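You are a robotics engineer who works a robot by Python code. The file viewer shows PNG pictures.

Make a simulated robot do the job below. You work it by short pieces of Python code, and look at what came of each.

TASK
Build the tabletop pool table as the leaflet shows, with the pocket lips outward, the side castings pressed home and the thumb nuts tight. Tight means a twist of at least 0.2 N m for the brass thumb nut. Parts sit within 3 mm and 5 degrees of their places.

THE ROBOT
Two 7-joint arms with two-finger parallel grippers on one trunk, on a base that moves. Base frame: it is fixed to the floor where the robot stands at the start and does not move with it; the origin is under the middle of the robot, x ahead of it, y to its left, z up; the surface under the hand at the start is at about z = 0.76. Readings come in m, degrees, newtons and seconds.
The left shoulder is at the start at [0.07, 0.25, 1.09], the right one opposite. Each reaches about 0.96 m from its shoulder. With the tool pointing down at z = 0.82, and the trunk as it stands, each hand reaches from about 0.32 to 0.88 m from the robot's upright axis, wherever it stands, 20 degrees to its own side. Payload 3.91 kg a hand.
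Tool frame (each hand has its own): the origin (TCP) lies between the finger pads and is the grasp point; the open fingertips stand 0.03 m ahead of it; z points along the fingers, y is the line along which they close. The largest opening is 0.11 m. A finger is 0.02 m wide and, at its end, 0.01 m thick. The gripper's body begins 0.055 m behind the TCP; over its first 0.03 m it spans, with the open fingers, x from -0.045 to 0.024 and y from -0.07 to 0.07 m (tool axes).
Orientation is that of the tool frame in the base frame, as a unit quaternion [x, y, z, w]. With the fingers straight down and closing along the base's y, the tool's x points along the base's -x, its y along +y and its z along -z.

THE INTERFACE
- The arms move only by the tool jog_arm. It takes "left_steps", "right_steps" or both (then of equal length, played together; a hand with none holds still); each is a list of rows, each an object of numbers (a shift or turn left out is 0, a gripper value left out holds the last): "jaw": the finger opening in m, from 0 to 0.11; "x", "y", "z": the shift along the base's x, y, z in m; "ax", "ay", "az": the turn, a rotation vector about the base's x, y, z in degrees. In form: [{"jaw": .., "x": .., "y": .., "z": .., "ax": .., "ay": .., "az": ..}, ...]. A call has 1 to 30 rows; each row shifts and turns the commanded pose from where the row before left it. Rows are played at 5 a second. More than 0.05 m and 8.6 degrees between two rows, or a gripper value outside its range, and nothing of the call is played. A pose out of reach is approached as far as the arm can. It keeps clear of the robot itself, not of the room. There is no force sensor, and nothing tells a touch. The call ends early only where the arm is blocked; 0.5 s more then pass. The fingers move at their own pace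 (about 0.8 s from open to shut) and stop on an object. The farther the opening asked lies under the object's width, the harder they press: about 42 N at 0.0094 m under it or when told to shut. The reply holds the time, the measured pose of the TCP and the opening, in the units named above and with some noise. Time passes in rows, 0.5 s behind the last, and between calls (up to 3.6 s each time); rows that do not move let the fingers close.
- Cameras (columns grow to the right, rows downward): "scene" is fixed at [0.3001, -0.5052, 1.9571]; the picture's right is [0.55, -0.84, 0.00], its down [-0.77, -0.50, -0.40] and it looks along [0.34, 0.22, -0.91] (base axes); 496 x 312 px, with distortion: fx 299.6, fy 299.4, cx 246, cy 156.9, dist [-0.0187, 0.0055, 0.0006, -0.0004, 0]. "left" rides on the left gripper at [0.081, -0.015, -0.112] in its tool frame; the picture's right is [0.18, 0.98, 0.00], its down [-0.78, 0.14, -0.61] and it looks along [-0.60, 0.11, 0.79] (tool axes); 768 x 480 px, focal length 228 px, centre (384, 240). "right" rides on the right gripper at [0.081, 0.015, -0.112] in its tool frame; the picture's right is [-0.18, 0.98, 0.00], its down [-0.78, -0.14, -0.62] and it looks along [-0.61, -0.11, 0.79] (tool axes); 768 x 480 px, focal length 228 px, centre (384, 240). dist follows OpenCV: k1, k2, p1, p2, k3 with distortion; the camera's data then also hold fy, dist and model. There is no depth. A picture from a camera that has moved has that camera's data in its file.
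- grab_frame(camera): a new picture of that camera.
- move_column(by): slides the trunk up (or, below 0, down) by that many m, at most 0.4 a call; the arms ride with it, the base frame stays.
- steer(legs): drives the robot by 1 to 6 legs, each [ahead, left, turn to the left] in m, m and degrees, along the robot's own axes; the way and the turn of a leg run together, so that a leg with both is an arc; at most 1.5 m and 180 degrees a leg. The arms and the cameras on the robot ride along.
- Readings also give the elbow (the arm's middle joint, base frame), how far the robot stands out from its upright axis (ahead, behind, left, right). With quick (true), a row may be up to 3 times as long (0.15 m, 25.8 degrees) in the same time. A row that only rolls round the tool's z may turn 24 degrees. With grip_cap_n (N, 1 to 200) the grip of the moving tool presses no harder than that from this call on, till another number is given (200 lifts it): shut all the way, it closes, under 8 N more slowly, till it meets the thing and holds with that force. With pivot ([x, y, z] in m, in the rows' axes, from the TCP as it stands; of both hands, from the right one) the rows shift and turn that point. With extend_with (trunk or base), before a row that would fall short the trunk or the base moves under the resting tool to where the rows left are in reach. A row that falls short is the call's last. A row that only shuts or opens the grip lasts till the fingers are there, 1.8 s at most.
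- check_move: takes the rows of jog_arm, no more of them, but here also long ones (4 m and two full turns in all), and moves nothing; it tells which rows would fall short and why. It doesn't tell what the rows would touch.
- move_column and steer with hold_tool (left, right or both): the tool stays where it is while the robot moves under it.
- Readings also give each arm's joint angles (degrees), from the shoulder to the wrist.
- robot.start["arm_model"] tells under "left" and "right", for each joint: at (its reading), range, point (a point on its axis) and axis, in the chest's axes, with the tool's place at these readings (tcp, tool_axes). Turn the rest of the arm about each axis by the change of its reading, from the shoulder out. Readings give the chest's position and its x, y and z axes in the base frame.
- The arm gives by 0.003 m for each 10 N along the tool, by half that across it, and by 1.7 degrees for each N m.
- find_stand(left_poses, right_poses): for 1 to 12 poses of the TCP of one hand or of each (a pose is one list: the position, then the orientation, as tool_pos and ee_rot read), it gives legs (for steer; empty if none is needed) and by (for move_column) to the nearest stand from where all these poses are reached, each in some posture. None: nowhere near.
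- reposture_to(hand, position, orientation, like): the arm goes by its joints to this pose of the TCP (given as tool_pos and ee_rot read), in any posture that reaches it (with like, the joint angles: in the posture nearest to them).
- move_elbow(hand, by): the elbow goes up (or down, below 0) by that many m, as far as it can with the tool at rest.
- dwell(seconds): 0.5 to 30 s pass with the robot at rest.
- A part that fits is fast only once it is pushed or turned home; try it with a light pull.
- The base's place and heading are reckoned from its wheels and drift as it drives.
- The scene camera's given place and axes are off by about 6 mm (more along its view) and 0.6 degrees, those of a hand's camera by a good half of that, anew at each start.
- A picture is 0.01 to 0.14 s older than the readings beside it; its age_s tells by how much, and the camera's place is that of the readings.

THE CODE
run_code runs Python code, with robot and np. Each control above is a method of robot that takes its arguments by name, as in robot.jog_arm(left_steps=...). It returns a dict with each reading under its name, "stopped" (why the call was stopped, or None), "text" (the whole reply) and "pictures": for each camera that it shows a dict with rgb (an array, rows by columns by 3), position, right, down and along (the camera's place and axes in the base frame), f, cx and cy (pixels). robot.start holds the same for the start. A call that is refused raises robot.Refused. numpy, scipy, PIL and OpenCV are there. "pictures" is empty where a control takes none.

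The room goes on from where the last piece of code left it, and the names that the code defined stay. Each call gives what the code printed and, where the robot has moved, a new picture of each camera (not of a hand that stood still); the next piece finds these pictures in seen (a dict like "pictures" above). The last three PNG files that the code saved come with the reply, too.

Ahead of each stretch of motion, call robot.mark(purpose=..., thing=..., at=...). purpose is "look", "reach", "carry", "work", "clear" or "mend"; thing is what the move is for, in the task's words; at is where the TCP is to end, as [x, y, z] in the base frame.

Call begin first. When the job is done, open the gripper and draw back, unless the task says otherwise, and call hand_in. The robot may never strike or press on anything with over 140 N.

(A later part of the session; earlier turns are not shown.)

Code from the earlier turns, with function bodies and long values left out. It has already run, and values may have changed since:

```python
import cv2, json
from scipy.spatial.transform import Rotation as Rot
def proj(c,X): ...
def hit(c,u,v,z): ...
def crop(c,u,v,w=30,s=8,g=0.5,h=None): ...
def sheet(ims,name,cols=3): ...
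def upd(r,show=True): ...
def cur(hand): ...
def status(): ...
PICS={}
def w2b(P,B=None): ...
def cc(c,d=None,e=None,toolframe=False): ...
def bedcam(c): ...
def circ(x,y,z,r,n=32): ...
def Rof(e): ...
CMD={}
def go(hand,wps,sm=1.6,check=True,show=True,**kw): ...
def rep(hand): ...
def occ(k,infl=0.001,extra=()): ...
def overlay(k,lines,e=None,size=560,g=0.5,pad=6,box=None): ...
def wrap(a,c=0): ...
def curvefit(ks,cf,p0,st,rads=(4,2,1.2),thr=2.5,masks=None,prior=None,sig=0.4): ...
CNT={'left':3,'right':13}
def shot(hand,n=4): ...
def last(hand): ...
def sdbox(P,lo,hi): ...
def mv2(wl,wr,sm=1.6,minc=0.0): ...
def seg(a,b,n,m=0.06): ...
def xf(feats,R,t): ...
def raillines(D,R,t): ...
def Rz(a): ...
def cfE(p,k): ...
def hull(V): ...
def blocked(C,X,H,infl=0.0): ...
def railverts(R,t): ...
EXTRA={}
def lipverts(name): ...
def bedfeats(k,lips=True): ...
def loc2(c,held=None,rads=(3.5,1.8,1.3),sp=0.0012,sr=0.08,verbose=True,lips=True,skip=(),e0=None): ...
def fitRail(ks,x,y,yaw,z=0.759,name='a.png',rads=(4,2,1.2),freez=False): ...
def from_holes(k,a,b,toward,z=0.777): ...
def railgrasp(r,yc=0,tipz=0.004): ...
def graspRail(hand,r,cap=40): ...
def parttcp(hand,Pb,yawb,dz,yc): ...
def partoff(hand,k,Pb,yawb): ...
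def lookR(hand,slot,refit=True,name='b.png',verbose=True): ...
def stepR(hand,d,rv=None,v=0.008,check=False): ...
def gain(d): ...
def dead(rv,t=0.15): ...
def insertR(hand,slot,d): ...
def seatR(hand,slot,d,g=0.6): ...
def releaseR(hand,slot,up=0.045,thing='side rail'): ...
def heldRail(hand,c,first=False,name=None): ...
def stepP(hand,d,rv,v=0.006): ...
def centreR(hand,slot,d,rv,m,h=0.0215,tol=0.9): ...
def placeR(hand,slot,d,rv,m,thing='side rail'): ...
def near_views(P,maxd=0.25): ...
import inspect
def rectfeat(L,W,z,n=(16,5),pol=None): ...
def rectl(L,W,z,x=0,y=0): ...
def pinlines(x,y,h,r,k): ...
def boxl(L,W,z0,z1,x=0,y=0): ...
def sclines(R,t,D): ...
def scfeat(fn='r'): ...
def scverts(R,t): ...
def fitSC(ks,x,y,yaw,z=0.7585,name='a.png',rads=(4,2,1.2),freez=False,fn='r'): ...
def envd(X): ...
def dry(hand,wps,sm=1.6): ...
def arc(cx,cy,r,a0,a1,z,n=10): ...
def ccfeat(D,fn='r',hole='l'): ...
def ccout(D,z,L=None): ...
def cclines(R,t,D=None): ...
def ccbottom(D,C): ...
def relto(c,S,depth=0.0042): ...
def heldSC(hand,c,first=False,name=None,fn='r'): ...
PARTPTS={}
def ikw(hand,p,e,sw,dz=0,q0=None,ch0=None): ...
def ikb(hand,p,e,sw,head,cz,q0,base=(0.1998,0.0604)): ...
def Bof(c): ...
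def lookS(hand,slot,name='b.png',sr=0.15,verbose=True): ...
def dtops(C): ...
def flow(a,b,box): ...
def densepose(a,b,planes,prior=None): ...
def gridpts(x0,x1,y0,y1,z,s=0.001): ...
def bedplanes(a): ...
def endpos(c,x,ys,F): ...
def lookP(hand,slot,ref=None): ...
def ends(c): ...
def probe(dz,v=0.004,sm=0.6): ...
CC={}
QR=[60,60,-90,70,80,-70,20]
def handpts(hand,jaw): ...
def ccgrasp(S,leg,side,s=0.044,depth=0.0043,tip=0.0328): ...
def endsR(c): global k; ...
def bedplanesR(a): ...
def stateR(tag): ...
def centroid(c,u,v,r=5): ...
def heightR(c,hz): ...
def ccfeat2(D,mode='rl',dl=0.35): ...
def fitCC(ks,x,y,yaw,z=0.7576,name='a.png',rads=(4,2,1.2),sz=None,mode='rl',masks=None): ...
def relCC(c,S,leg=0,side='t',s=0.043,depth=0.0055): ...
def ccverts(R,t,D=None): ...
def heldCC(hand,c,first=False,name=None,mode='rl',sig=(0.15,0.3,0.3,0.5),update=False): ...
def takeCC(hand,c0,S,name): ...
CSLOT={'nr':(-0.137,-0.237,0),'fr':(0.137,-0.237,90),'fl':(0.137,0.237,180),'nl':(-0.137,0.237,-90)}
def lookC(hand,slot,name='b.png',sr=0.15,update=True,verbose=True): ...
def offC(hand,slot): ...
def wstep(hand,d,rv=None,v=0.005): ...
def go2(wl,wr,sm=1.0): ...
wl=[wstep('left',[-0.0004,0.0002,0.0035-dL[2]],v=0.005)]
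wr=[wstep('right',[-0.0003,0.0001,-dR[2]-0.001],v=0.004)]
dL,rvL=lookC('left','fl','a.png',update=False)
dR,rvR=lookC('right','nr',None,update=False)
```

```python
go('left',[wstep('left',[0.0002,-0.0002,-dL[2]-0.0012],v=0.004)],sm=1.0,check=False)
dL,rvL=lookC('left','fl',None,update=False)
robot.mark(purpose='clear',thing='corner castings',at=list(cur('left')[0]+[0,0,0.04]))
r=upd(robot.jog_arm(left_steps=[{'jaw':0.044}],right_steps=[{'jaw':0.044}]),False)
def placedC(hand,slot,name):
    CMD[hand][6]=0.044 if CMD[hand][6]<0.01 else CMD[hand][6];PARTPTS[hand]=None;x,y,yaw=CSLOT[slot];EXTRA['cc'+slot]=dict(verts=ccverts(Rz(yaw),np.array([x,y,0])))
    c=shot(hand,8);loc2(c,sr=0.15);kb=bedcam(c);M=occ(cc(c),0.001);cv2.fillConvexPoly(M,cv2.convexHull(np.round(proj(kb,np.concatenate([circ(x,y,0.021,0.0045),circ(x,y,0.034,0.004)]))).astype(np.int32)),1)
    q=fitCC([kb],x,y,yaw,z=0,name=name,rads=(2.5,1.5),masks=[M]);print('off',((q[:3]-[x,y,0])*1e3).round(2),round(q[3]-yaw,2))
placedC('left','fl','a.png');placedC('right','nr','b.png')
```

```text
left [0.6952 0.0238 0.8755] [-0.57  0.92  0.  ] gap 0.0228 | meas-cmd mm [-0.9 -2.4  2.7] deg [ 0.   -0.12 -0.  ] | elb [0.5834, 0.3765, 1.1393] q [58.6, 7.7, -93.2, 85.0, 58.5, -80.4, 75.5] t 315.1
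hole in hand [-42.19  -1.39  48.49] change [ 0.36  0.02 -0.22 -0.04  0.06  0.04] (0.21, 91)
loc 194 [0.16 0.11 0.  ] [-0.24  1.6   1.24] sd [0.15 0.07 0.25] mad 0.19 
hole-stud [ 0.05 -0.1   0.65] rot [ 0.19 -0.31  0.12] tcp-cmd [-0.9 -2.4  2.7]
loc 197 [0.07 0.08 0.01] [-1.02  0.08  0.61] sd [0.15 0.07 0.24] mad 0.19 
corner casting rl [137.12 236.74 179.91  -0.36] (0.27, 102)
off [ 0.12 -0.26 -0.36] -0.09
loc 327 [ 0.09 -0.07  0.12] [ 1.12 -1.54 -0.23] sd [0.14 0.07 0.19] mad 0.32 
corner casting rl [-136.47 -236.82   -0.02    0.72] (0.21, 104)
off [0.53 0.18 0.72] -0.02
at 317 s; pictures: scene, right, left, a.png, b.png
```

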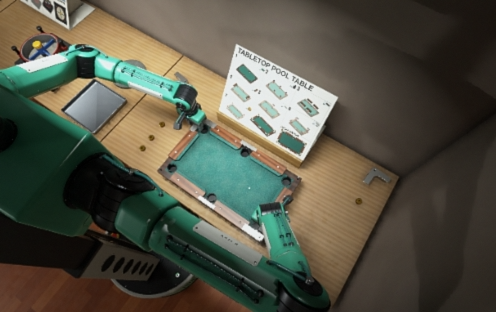

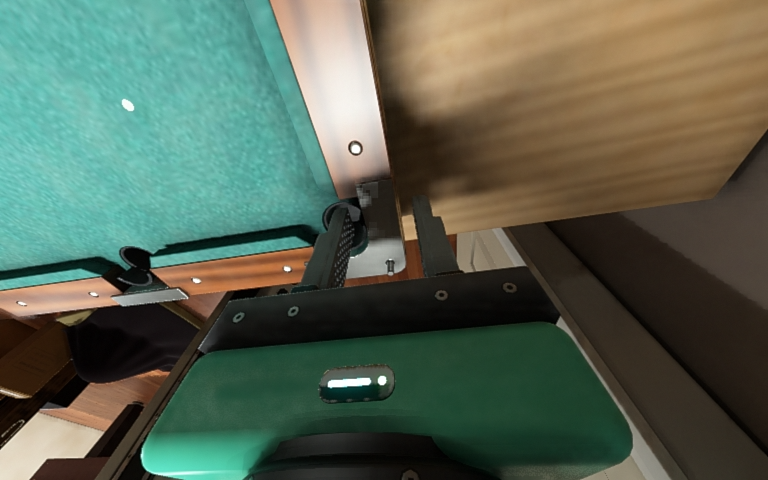

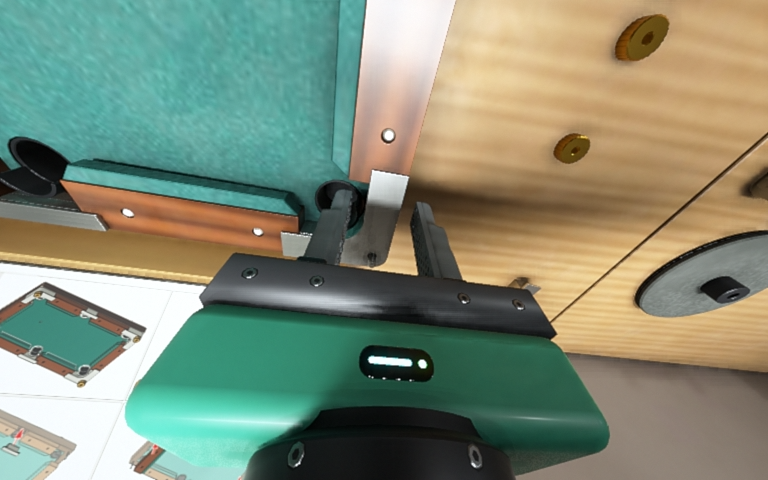

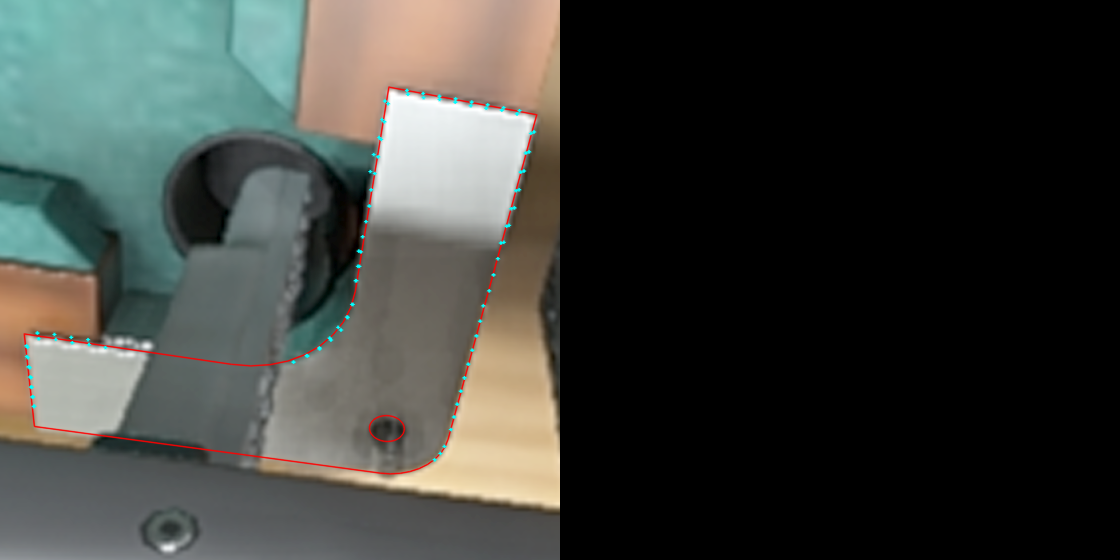

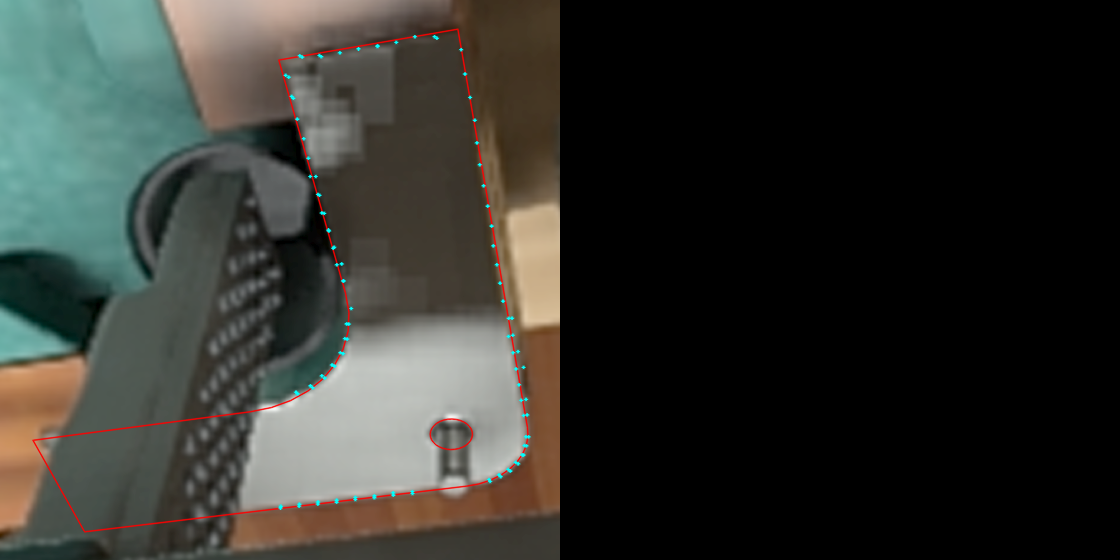

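```python
def ccgraspT(S,leg,phi,slow=0.052,zlow=0.012,tip=0.0328):
    f=np.radians(phi);s=slow-0.0095*np.cos(f)+tip*np.sin(f);z=zlow+0.0095*np.sin(f)+tip*np.cos(f)
    loc=np.array([s,-0.001,z]) if leg==0 else np.array([-0.001,s,z]);return Rz(S[3]).apply(loc)+S[:3],[wrap(S[3]+90*leg+180,0),phi,0]
CC['D'][2]=0.758;CC['B']=np.array([0.8905,0.2478,0.7572,80.1])
pD,eD=ccgraspT(CC['D'],0,22);pB,yB=ccgrasp(CC['B'],1,'t',0.043,0.0055);print(pD,eD,Rof(eD).apply([0,0,1]),pB,yB)
DZ=0.225
_envd1=envd
def envd(X):
    o=_envd1(X);Q=w2b(X);A=np.abs(Q);A[:,2]=Q[:,2]
    o['cast']=np.minimum.reduce([sdbox(A,(.135,-.01,0),(.15,.038,.021))]+[sdbox(Q*[np.sign(CSLOT[s][0]),np.sign(CSLOT[s][1]),1],lo,hi) for s in CSLOT if 'cc'+s in EXTRA for lo,hi in(((.126,.165,0),(.15,.25,.021)),((.065,.226,0),(.15,.25,.021)))])
    return o
wl=[dict(d=[0,0,0.03],v=0.018),dict(p=pB+[0,0,DZ+0.035],e=[yB,0,0])]
wr=[dict(d=[0,0,0.035],v=0.018),dict(p=pD+[-0.012,0.002,DZ+0.04],e=eD)]
for h,w in(('left',wl),('right',wr)): rows,S=dry(h,w)
for sw in(70,100): print(ikb('right',pD,eD,sw,4.8,1.345-DZ,QR,(0.2011,0.0613)))
```

```text
[ 0.90045023 -0.69316191  0.80397039] [np.float64(-6.716606315914646), 22, 0] [ 0.37203559 -0.04381346 -0.92718385] [0.84796837 0.25420784 0.8055    ] -9.899999999999977
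clear: {'tip-bed': (14.2, 0), 'tip-rail': (10.9, 0), 'tip-cast': (9.5, 0)} of 13
12 every row is in reach
clear: {'tip-bed': (15.1, 0), 'tip-rail': (8.7, 0), 'tip-cast': (9.2, 0), 'elbow-door': (22.1, 3)} of 29
28 every row is in reach
([56.5, 59.6, -44.2, 34.6, 75.6, -65.0, -21.3], 0.0, 0.0, [0.507, -0.506, 1.016], 70)
([72.7, 63.2, -87.3, 34.6, 104.2, -55.8, -21.3], 0.0, 0.0, [0.511, -0.516, 1.064], 100)
at 317 s; pictures: scene
```

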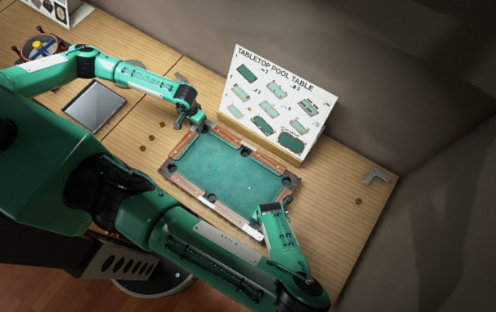

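```python
robot.mark(purpose='reach',thing='corner castings',at=list(pD))
mv2(wl,wr)
cl=shot('left',6);cr=shot('right',6)
b=fitCC([cc(cl)],*CC['B'][[0,1,3]],z=0.7572,sz=0.5,rads=(4,2,1.5),name='a.png');d_=fitCC([cc(cr)],*CC['D'][[0,1,3]],z=0.758,sz=0.5,rads=(4,2,1.5),name='b.png')
```

```text
clear: {'tip-bed': (14.2, 0), 'tip-rail': (10.9, 0), 'tip-cast': (9.5, 0)} of 13
clear: {'tip-bed': (15.1, 0), 'tip-rail': (8.7, 0), 'tip-cast': (9.2, 0), 'elbow-door': (22.1, 3)} of 29
left [0.845  0.2527 1.0668] [-9.98  0.02 -0.23] gap 0.0438 | meas-cmd mm [-3.  -1.5  1.3] deg [-0.23  0.02 -0.08] | elb [0.5781, 0.5206, 1.2642] q [76.2, 29.5, -82.1, 83.7, 78.2, -89.4, 38.6] t 323.2
right [ 0.8882 -0.6937  1.069 ] [-6.48 21.71 -0.27] gap 0.0436 | meas-cmd mm [-0.3 -2.5  0. ] deg [-0.22  0.32  0.13] | elb [0.4766, -0.5345, 1.2908] q [67.8, 68.3, -69.9, 44.0, 90.5, -62.5, -15.7] t 323.2
corner casting rl [890.79 247.43  80.52 757.12] (0.21, 216)
corner casting rl [ 956.63 -701.08  173.14  757.94] (0.18, 204)
at 323 s; pictures: scene, right, left, a.png, b.png
```

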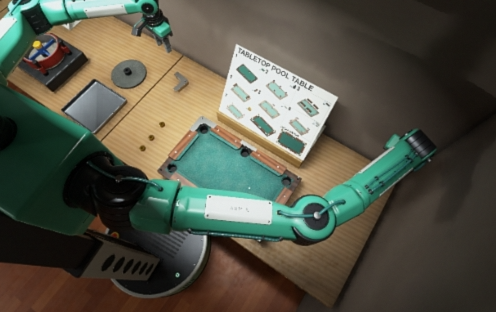

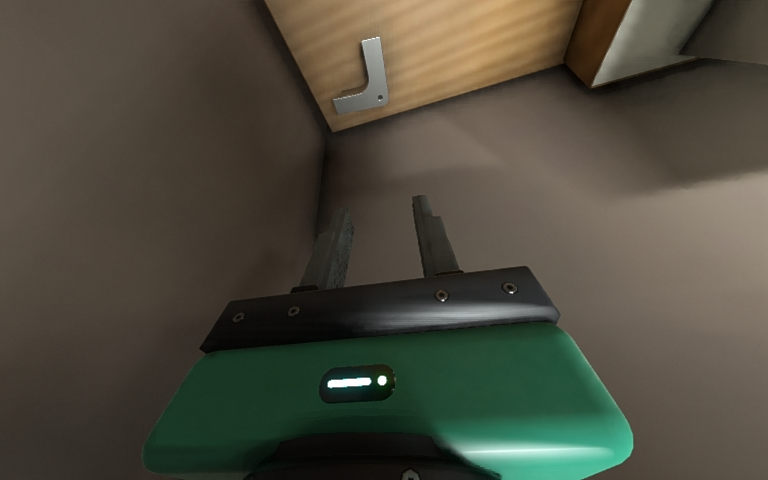

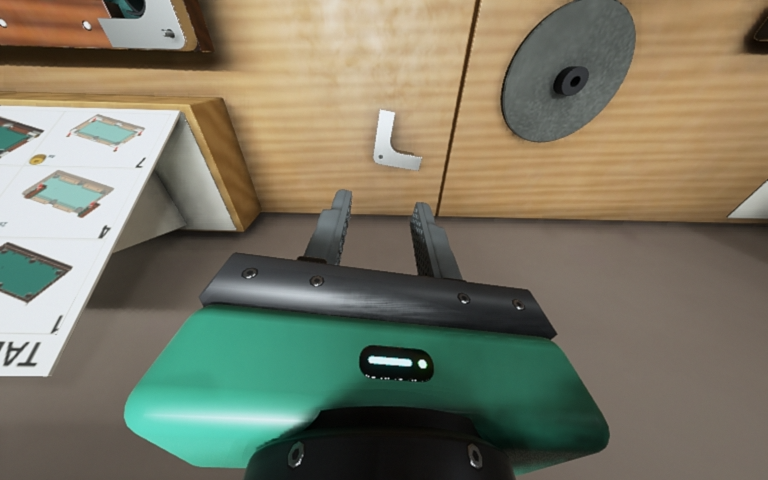

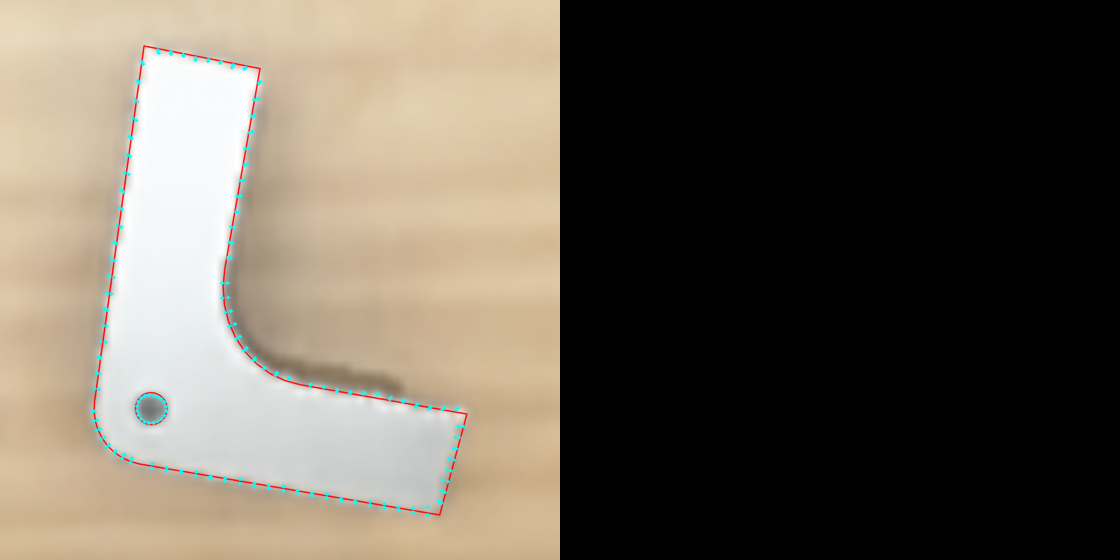

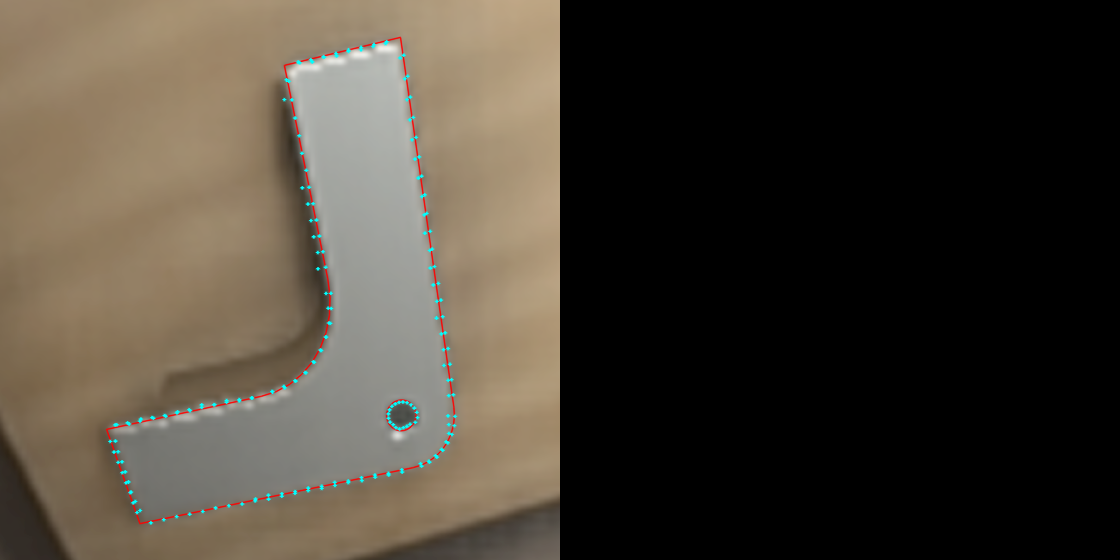

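```python
CC['B']=b;CC['D']=d_
r=upd(robot.move_column(by=-DZ),False);print(r['stopped']);status()
cl=shot('left',8);cr=shot('right',8)
CC['B']=fitCC([cc(cl)],*CC['B'][[0,1,3]],z=0.7572,sz=1.0,rads=(5,2.5,1.5),name='a.png');CC['D']=fitCC([cc(cr)],*CC['D'][[0,1,3]],z=0.758,sz=1.0,rads=(5,2.5,1.5),name='b.png')
```

```text
None
left [0.8457 0.2534 0.8429] [-9.98  0.02 -0.23] gap 0.0438 q [76.4, 29.4, -82.2, 83.5, 78.3, -89.3, 38.5] elb [0.5813, 0.5181, 1.0407]
right [ 0.8879 -0.6926  0.8461] [-6.5  21.71 -0.15] gap 0.0436 q [69.4, 68.5, -72.7, 44.1, 91.8, -62.0, -15.7] elb [0.4774, -0.5393, 1.0721]
t 326.4 chest [0.2053, 0.0582, 1.1228] base [0.2012, 0.0613, 4.8] out [0.714, 0.29, 0.505, 0.861]
corner casting rl [891.87 248.09  80.31 757.44] (0.14, 129)
corner casting rl [ 954.62 -699.95  172.92  761.17] (0.36, 105)
at 326 s; pictures: scene, right, left, a.png, b.png
```

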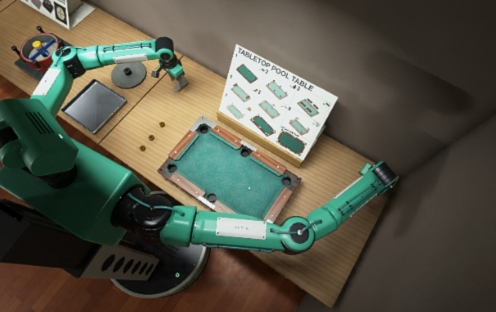

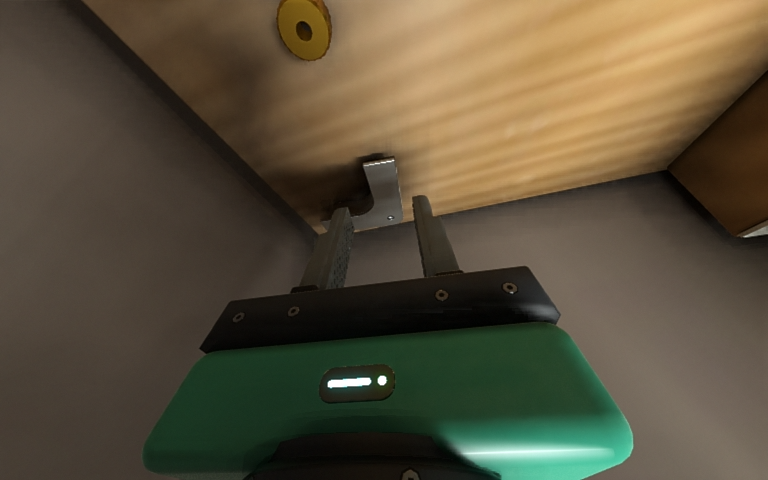

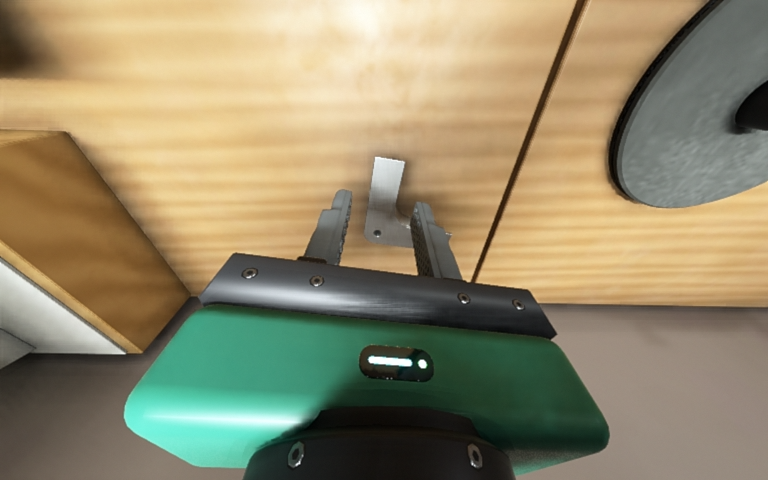

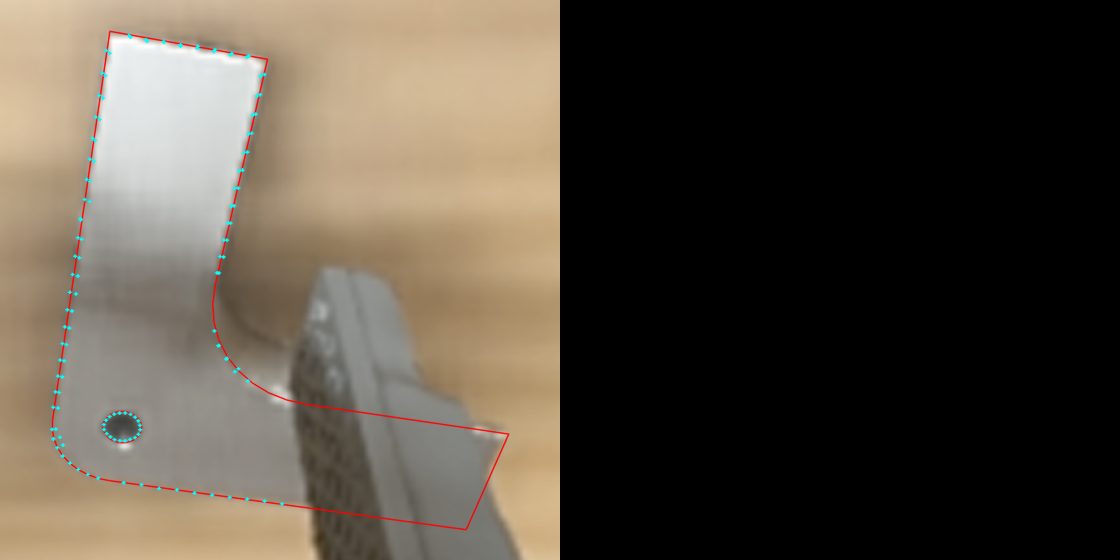

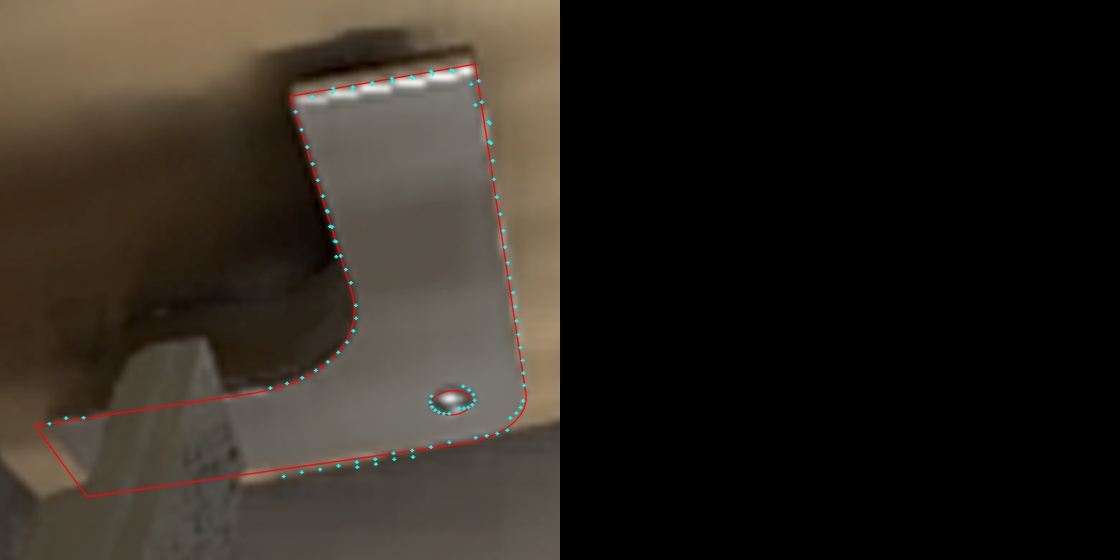

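```python
CC['D']=fitCC([cc(cr)],0.956,-0.700,173.0,z=0.7596,sz=0.15,rads=(2.5,1.5),name=None)
dl,yl=relCC(cl,CC['B'],1);P,eD=ccgraspT(CC['D'],0,22);dr=P-cc(cr)['tp'][0];print(dl*1e3,yl,dr*1e3,eD)
robot.mark(purpose='reach',thing='corner castings',at=list(P))
mv2([dict(d=list(dl*[0.9,0.9,1]),e=[yl,0,0],v=0.012)],[dict(d=list(dr*[0.8,0.9,0.5]),e=eD,v=0.012),dict(d=list(dr*[0.2,0,0.5]),v=0.01)],sm=1.4)
cl=shot('left',8);cr=shot('right',8)
CC['B']=fitCC([cc(cl)],*CC['B'][[0,1,3]],z=CC['B'][2],sz=1.0,name='a.png');CC['D']=fitCC([cc(cr)],*CC['D'][[0,1,3]],z=0.7588,sz=0.4,name='b.png')
print(relCC(cl,CC['B'],1)[0]*1e3,(ccgraspT(CC['D'],0,22)[0]-cc(cr)['tp'][0])*1e3)
```

```text
corner casting rl [ 955.93 -700.15  173.07  759.67] (0.45, 111)
[  3.61289592   0.94640786 -37.1557541 ] -9.691133112416537 [ 13.07362869   0.13866165 -40.46241302] [np.float64(-6.932134923592798), 22, 0]
clear: {'tip-bench': (14.7, 5)} of 6
clear: {'tip-bench': (13.5, 6)} of 7
left [0.8478 0.2547 0.8037] [-9.63 -0.01  0.11] gap 0.0438 | meas-cmd mm [-1.2  0.4 -2. ] deg [ 0.11 -0.01  0.06] | elb [0.5758, 0.5184, 1.0216] q [73.5, 28.5, -83.1, 81.3, 75.7, -86.5, 38.0] t 328.1
right [ 0.9004 -0.6929  0.8043] [-7.31 21.92  0.37] gap 0.0436 | meas-cmd mm [-0.6 -0.4 -1.3] deg [ 0.35  0.03 -0.24] | elb [0.5035, -0.5152, 1.0501] q [66.1, 63.5, -71.2, 36.3, 93.6, -58.9, -19.4] t 328.1
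corner casting rl [890.6  248.22  80.19 757.  ] (0.25, 95)
corner casting rl [ 951.43 -699.74  173.4   761.45] (0.25, 101)
[ 0.25957051 -0.13888985  1.5986773 ] [-3.97044249  0.5274089   3.11607947]
at 328 s; pictures: scene, right, left, a.png, b.png
```

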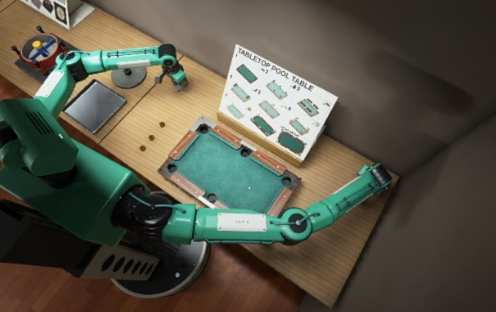

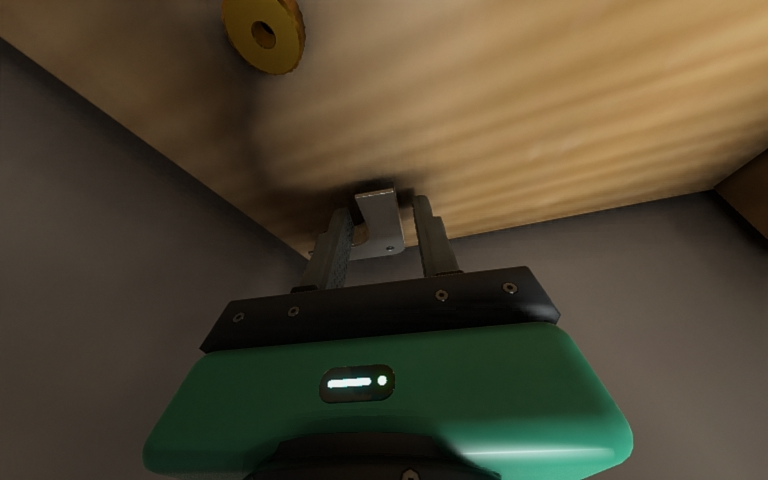

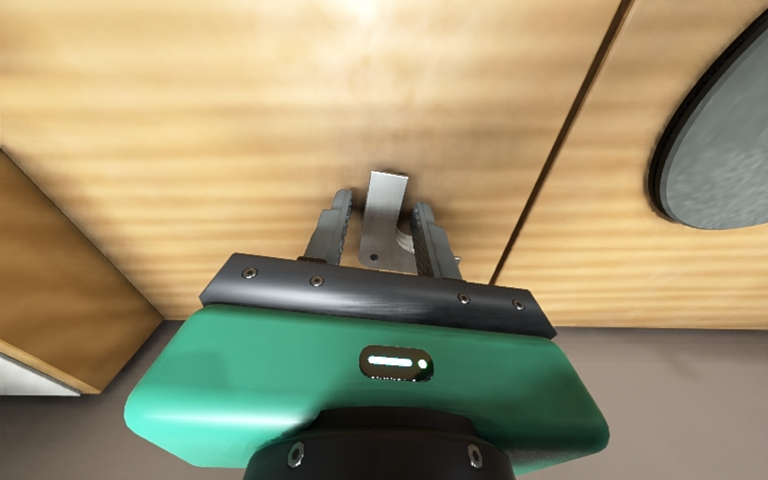

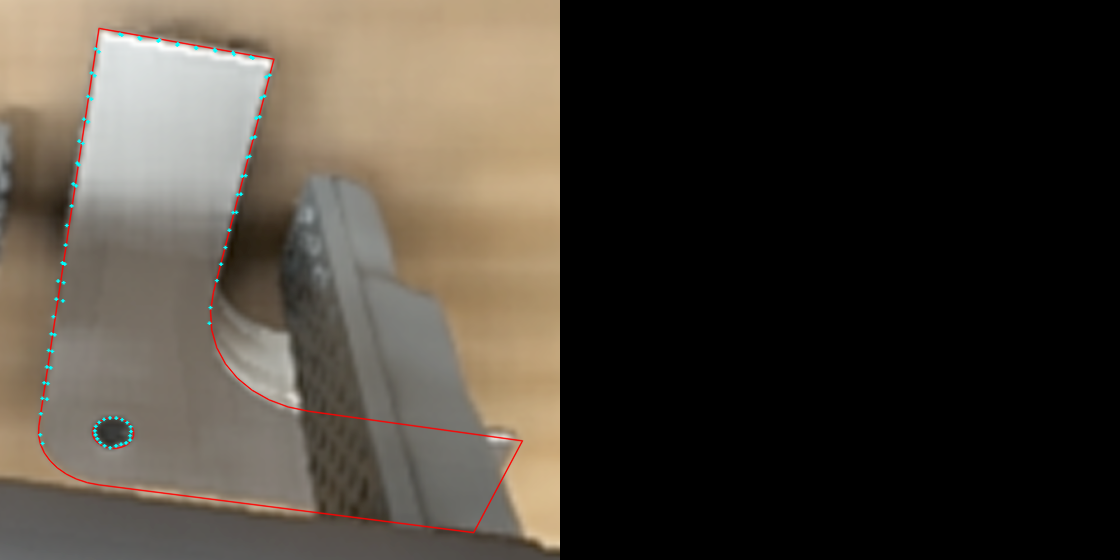

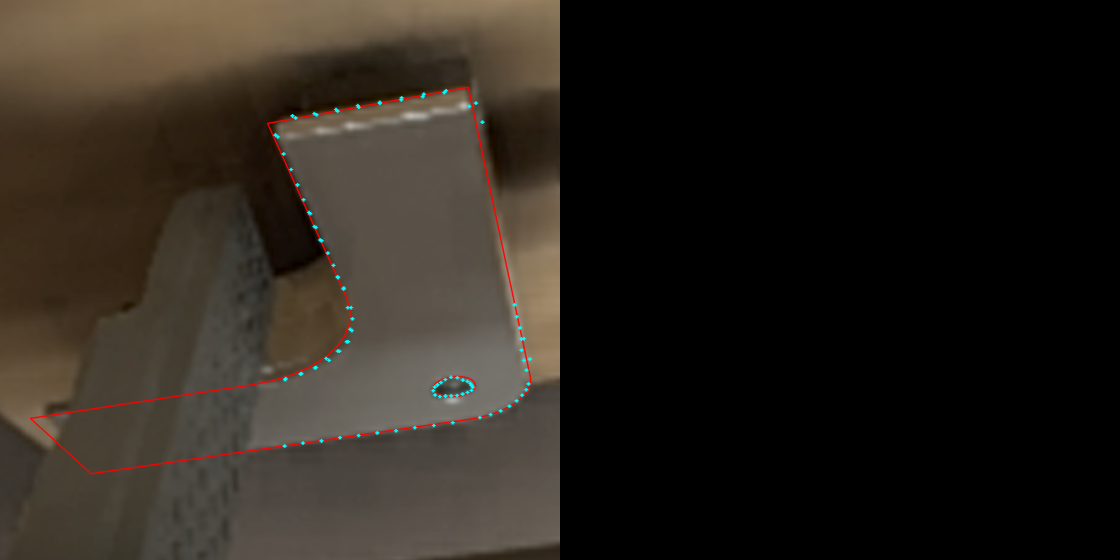

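```python
_ccf2=ccfeat2
def ccfeat2(D,mode='rl',dl=0.35):
    if 'T' not in mode: return _ccf2(D,mode,dl)
    F=_ccf2(D,'r',dl);del F[2]
    G=_ccf2(D,'l',dl);F+=[G[1],G[7]]
    F.append((seg([D['L']/1e3-0.0003,-0.013,0.0183],[D['L']/1e3-0.0003,0.011,0.0183],12,0.12),None,'l'))
    return F
for c in(PICS['R%d'%(CNT['right']-1)],cr):
    for sz in(0.3,100): q=fitCC([cc(c)],0.955,-0.700,173.1,z=0.7588,sz=sz,mode='T',rads=(2,1.3),name='b.png');print((ccgraspT(q,0,22)[0]-cc(c)['tp'][0])*1e3)
```

```text
corner casting T [ 955.1  -699.65  173.6   759.11] (0.35, 79)
[ 12.18216254   0.12384512 -41.02149759]
corner casting T [ 954.08 -699.54  173.41  760.06] (0.37, 79)
[ 11.17993857   0.42194518 -40.06637485]
corner casting T [ 956.96 -701.3   173.53  758.58] (0.15, 85)
[ 1.54318119 -1.14959543  0.2516826 ]
corner casting T [ 954.18 -700.58  173.32  760.16] (0.19, 66)
[-1.2093385  -0.23399101  1.83240003]
at 328 s; pictures: b.png
```

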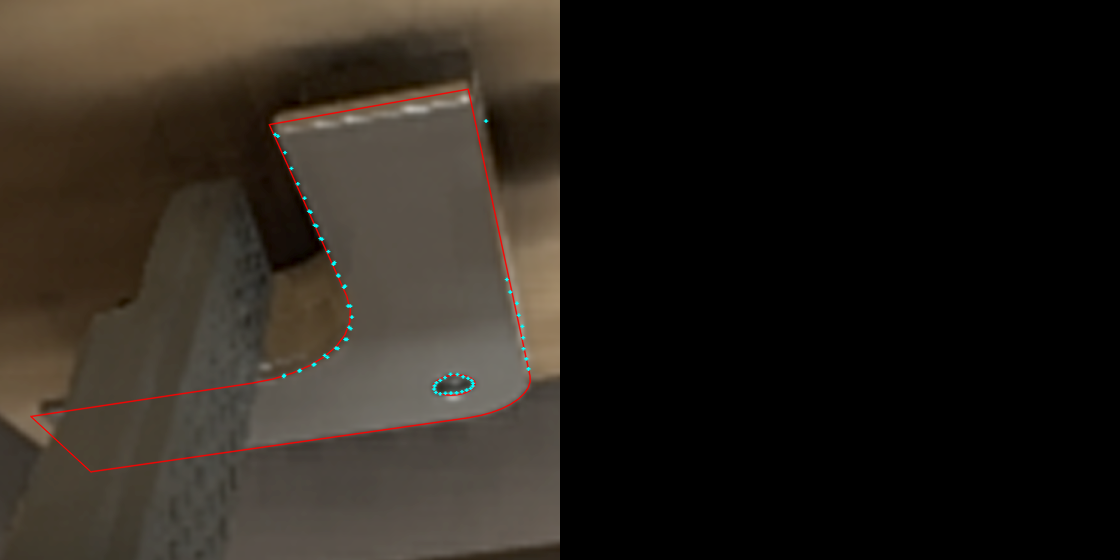

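```python
CC['D']=fitCC([cc(cr)],0.955,-0.700,173.1,z=0.7586,sz=0.2,mode='T',rads=(2,1.3),name=None);cD0=cr
r=upd(robot.jog_arm(left_steps=[{'jaw':0.0}],right_steps=[{'jaw':0.0}]),False)
for h in('left','right'): CMD[h][6]=0.0;rep(h)
takeCC('left',cl,CC['B'],'a.png')
cD1=shot('right',8)
V=near_views([0.81,-0.70,0.768],0.3);print(V)
sheet([crop(cc(PICS[n]),u,v,w=5.2/d,s=190/(5.2/d),g=0.6) for d,n,u,v in V[:12]],'b.png',4)
```

```text
corner casting T [ 957.01 -701.29  173.48  758.54] (0.15, 71)
left [0.8481 0.2544 0.804 ] [-9.64 -0.13  0.22] gap 0.023 | meas-cmd mm [-0.9  0.1 -1.7] deg [0.24 0.09 0.05] | elb [0.583, 0.5162, 1.0228] q [73.6, 28.4, -83.1, 81.2, 75.7, -86.7, 38.0] t 328.8
right [ 0.9001 -0.6929  0.8044] [-7.14 21.94  0.1 ] gap 0.0228 | meas-cmd mm [-0.9 -0.4 -1.2] deg [ 0.1   0.05 -0.17] | elb [0.5015, -0.5188, 1.05] q [66.1, 63.7, -71.2, 36.6, 93.4, -58.8, -19.2] t 328.8
hole in hand [-43.65   0.92  47.62] change [-0.46  0.04  0.69  0.4   0.3  -0.05] (0.24, 72)
[(0.116, 'R116', 281, 42), (0.116, 'R117', 282, 42), (0.158, 'R115', 313, 36), (0.169, 'R51', 201, 135), (0.169, 'R52', 201, 134), (0.211, 'R50', 241, 131), (0.272, 'R32', 477, 217)]
at 329 s; pictures: scene, right, left, a.png, b.png
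```

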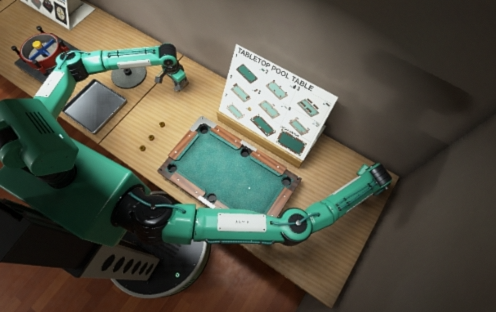

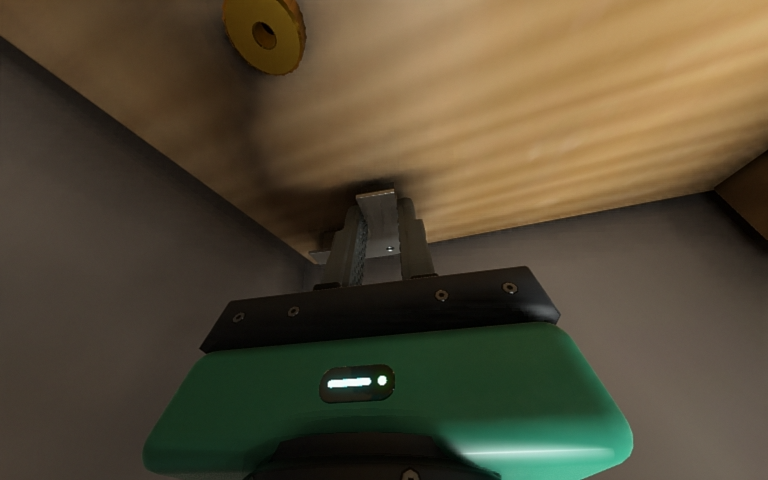

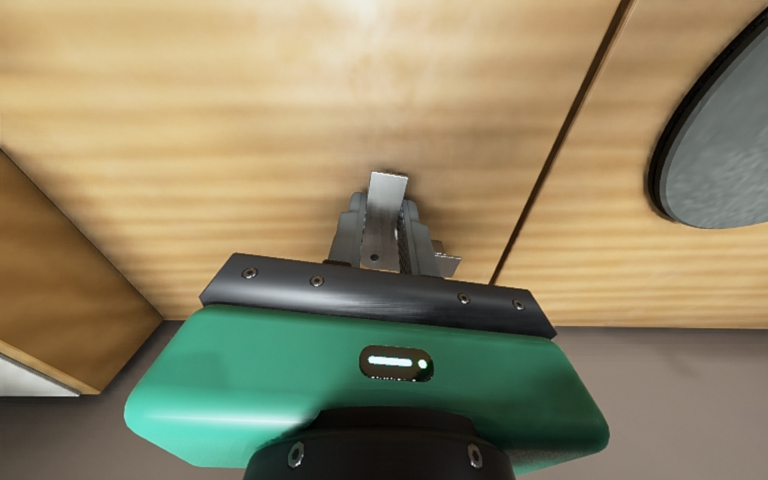

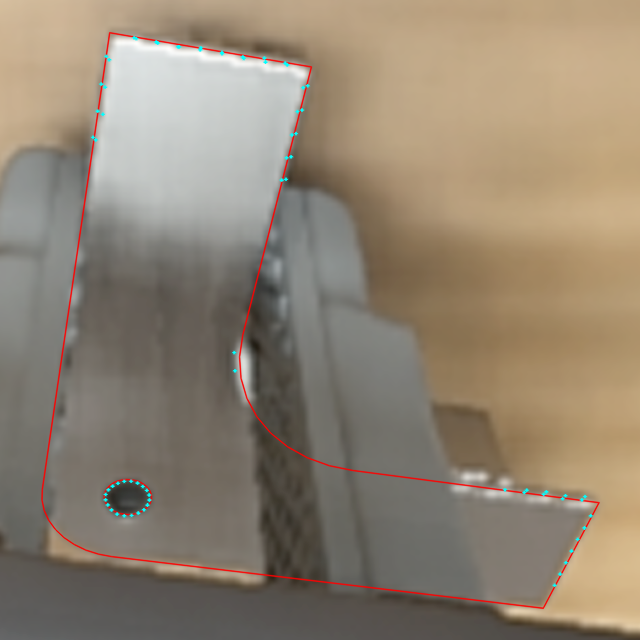

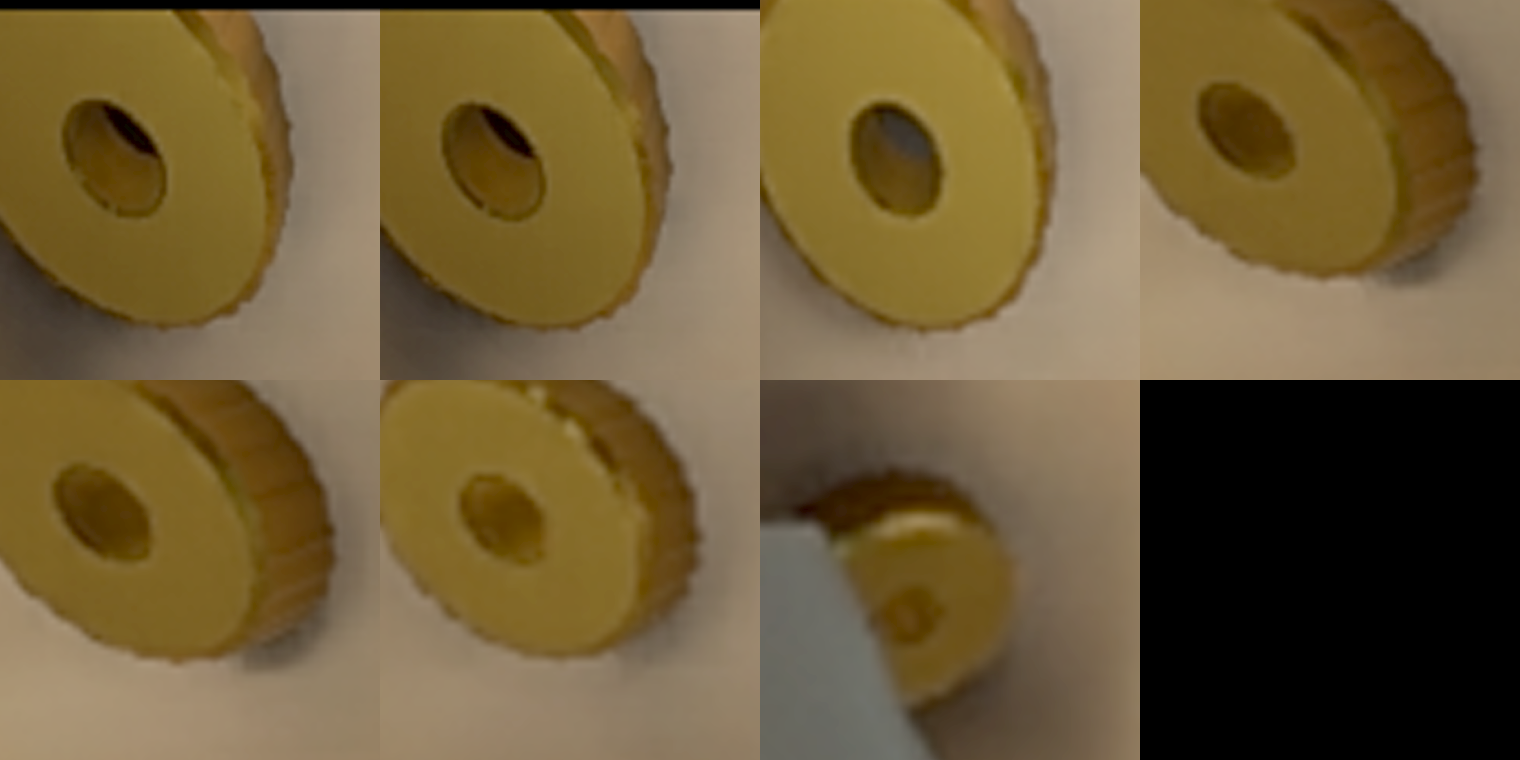

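```python
src=inspect.getsource(curvefit).replace("{'l':lum(k),","{'l':lum(k),'b':k['rgb'][...,2].astype(float),");exec(src)
ND=dict(R=12.0,H=10.0,rh=3.4,c=0.8)
def nutfeat(D,C,hole=True,sil='b',bottom=True):
    """nut frame: origin at base centre; C camera in nut frame"""
    R,H,rh,c=[D[k]/1e3 for k in('R','H','rh','c')];a0=np.degrees(np.arctan2(C[1],C[0]));rho=np.hypot(C[0],C[1]);F=[]
    half=np.degrees(np.arccos(min(1,R/rho))) if rho>R else 0
    def ring(r,z,a1,a2,n,fn,sg=1):
        X=arc(0,0,r,a1,a2,z,n);return (X,sg*(X-[0,0,z])/r,fn)
    el=np.degrees(np.arctan2(C[2]-H,rho))
    F.append(ring(R,H-c,a0+half+5,a0+360-half-5,36,sil) if el>45 else ring(R-c*0.5,H-c*0.5,a0+half+5,a0+360-half-5,36,sil))
    if bottom and half>20: F.append(ring(R,c,a0-half+8,a0+half-8,22,sil))
    if hole: F.append(ring(rh,H,0,342,20,'l'))
    return F
def nutlines(R,t,D=None):
    D=D or ND;return [R.apply(l)+t for l in(circ(0,0,D['H']/1e3,(D['R']-D['c'])/1e3,40),circ(0,0,D['H']/1e3,D['rh']/1e3),circ(0,0,D['c']/1e3,D['R']/1e3,40))]
I3=Rot.identity()
def fitN(ks,x,y,z=0.758,sz=0.5,rads=(5,2.5,1.5),name='a.png',masks=None):
    Cs={id(k):k['position']-[x,y,z] for k in ks}
    def cf(p,k): return xf(nutfeat(ND,Cs[id(k)]),I3,p/1e3)
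    p,e,E=curvefit(ks,cf,[x*1e3,y*1e3,z*1e3],0.1,rads=rads,thr=2,prior=lambda p:[(p[2]-z*1e3)/sz],masks=masks);print('nut',p.round(2),e)
    if name: sheet([overlay(k,nutlines(I3,p/1e3),ee,size=400,g=0.7) for k,ee in zip(ks,E)],name,4)
    return p/1e3
names=['R116','R115','R51','R50'];ks=[cc(PICS[n]) for n in names]
for k in ks:
    u,v={0:(263,35),1:(304,30),2:(190,135),3:(234,131)}[ks.index(k) if False else [id(a) for a in ks].index(id(k))];print(hit(k,u,v,0.768).round(4))
q=[fitN([k],*hit(k,u,v,0.768)[:2],rads=(8,4,2,1.5),name=None) for k,(u,v) in zip(ks,((263,35),(304,30),(190,135),(234,131)))]
sheet([overlay(k,nutlines(I3,p),size=400,g=0.7) for k,p in zip(ks,q)],'a.png',4)
```

```text
[ 0.8062 -0.7047  0.768 ]
[ 0.8065 -0.7032  0.768 ]
[ 0.8092 -0.7063  0.768 ]
[ 0.8093 -0.7051  0.768 ]
nut [ 806.47 -704.64  759.75] (0.68, 39)
nut [ 807.02 -703.94  759.1 ] (0.51, 47)
nut [ 804.35 -703.77  759.74] (0.32, 56)
nut [ 804.82 -703.93  759.02] (0.37, 56)
at 329 s; pictures: a.png
```

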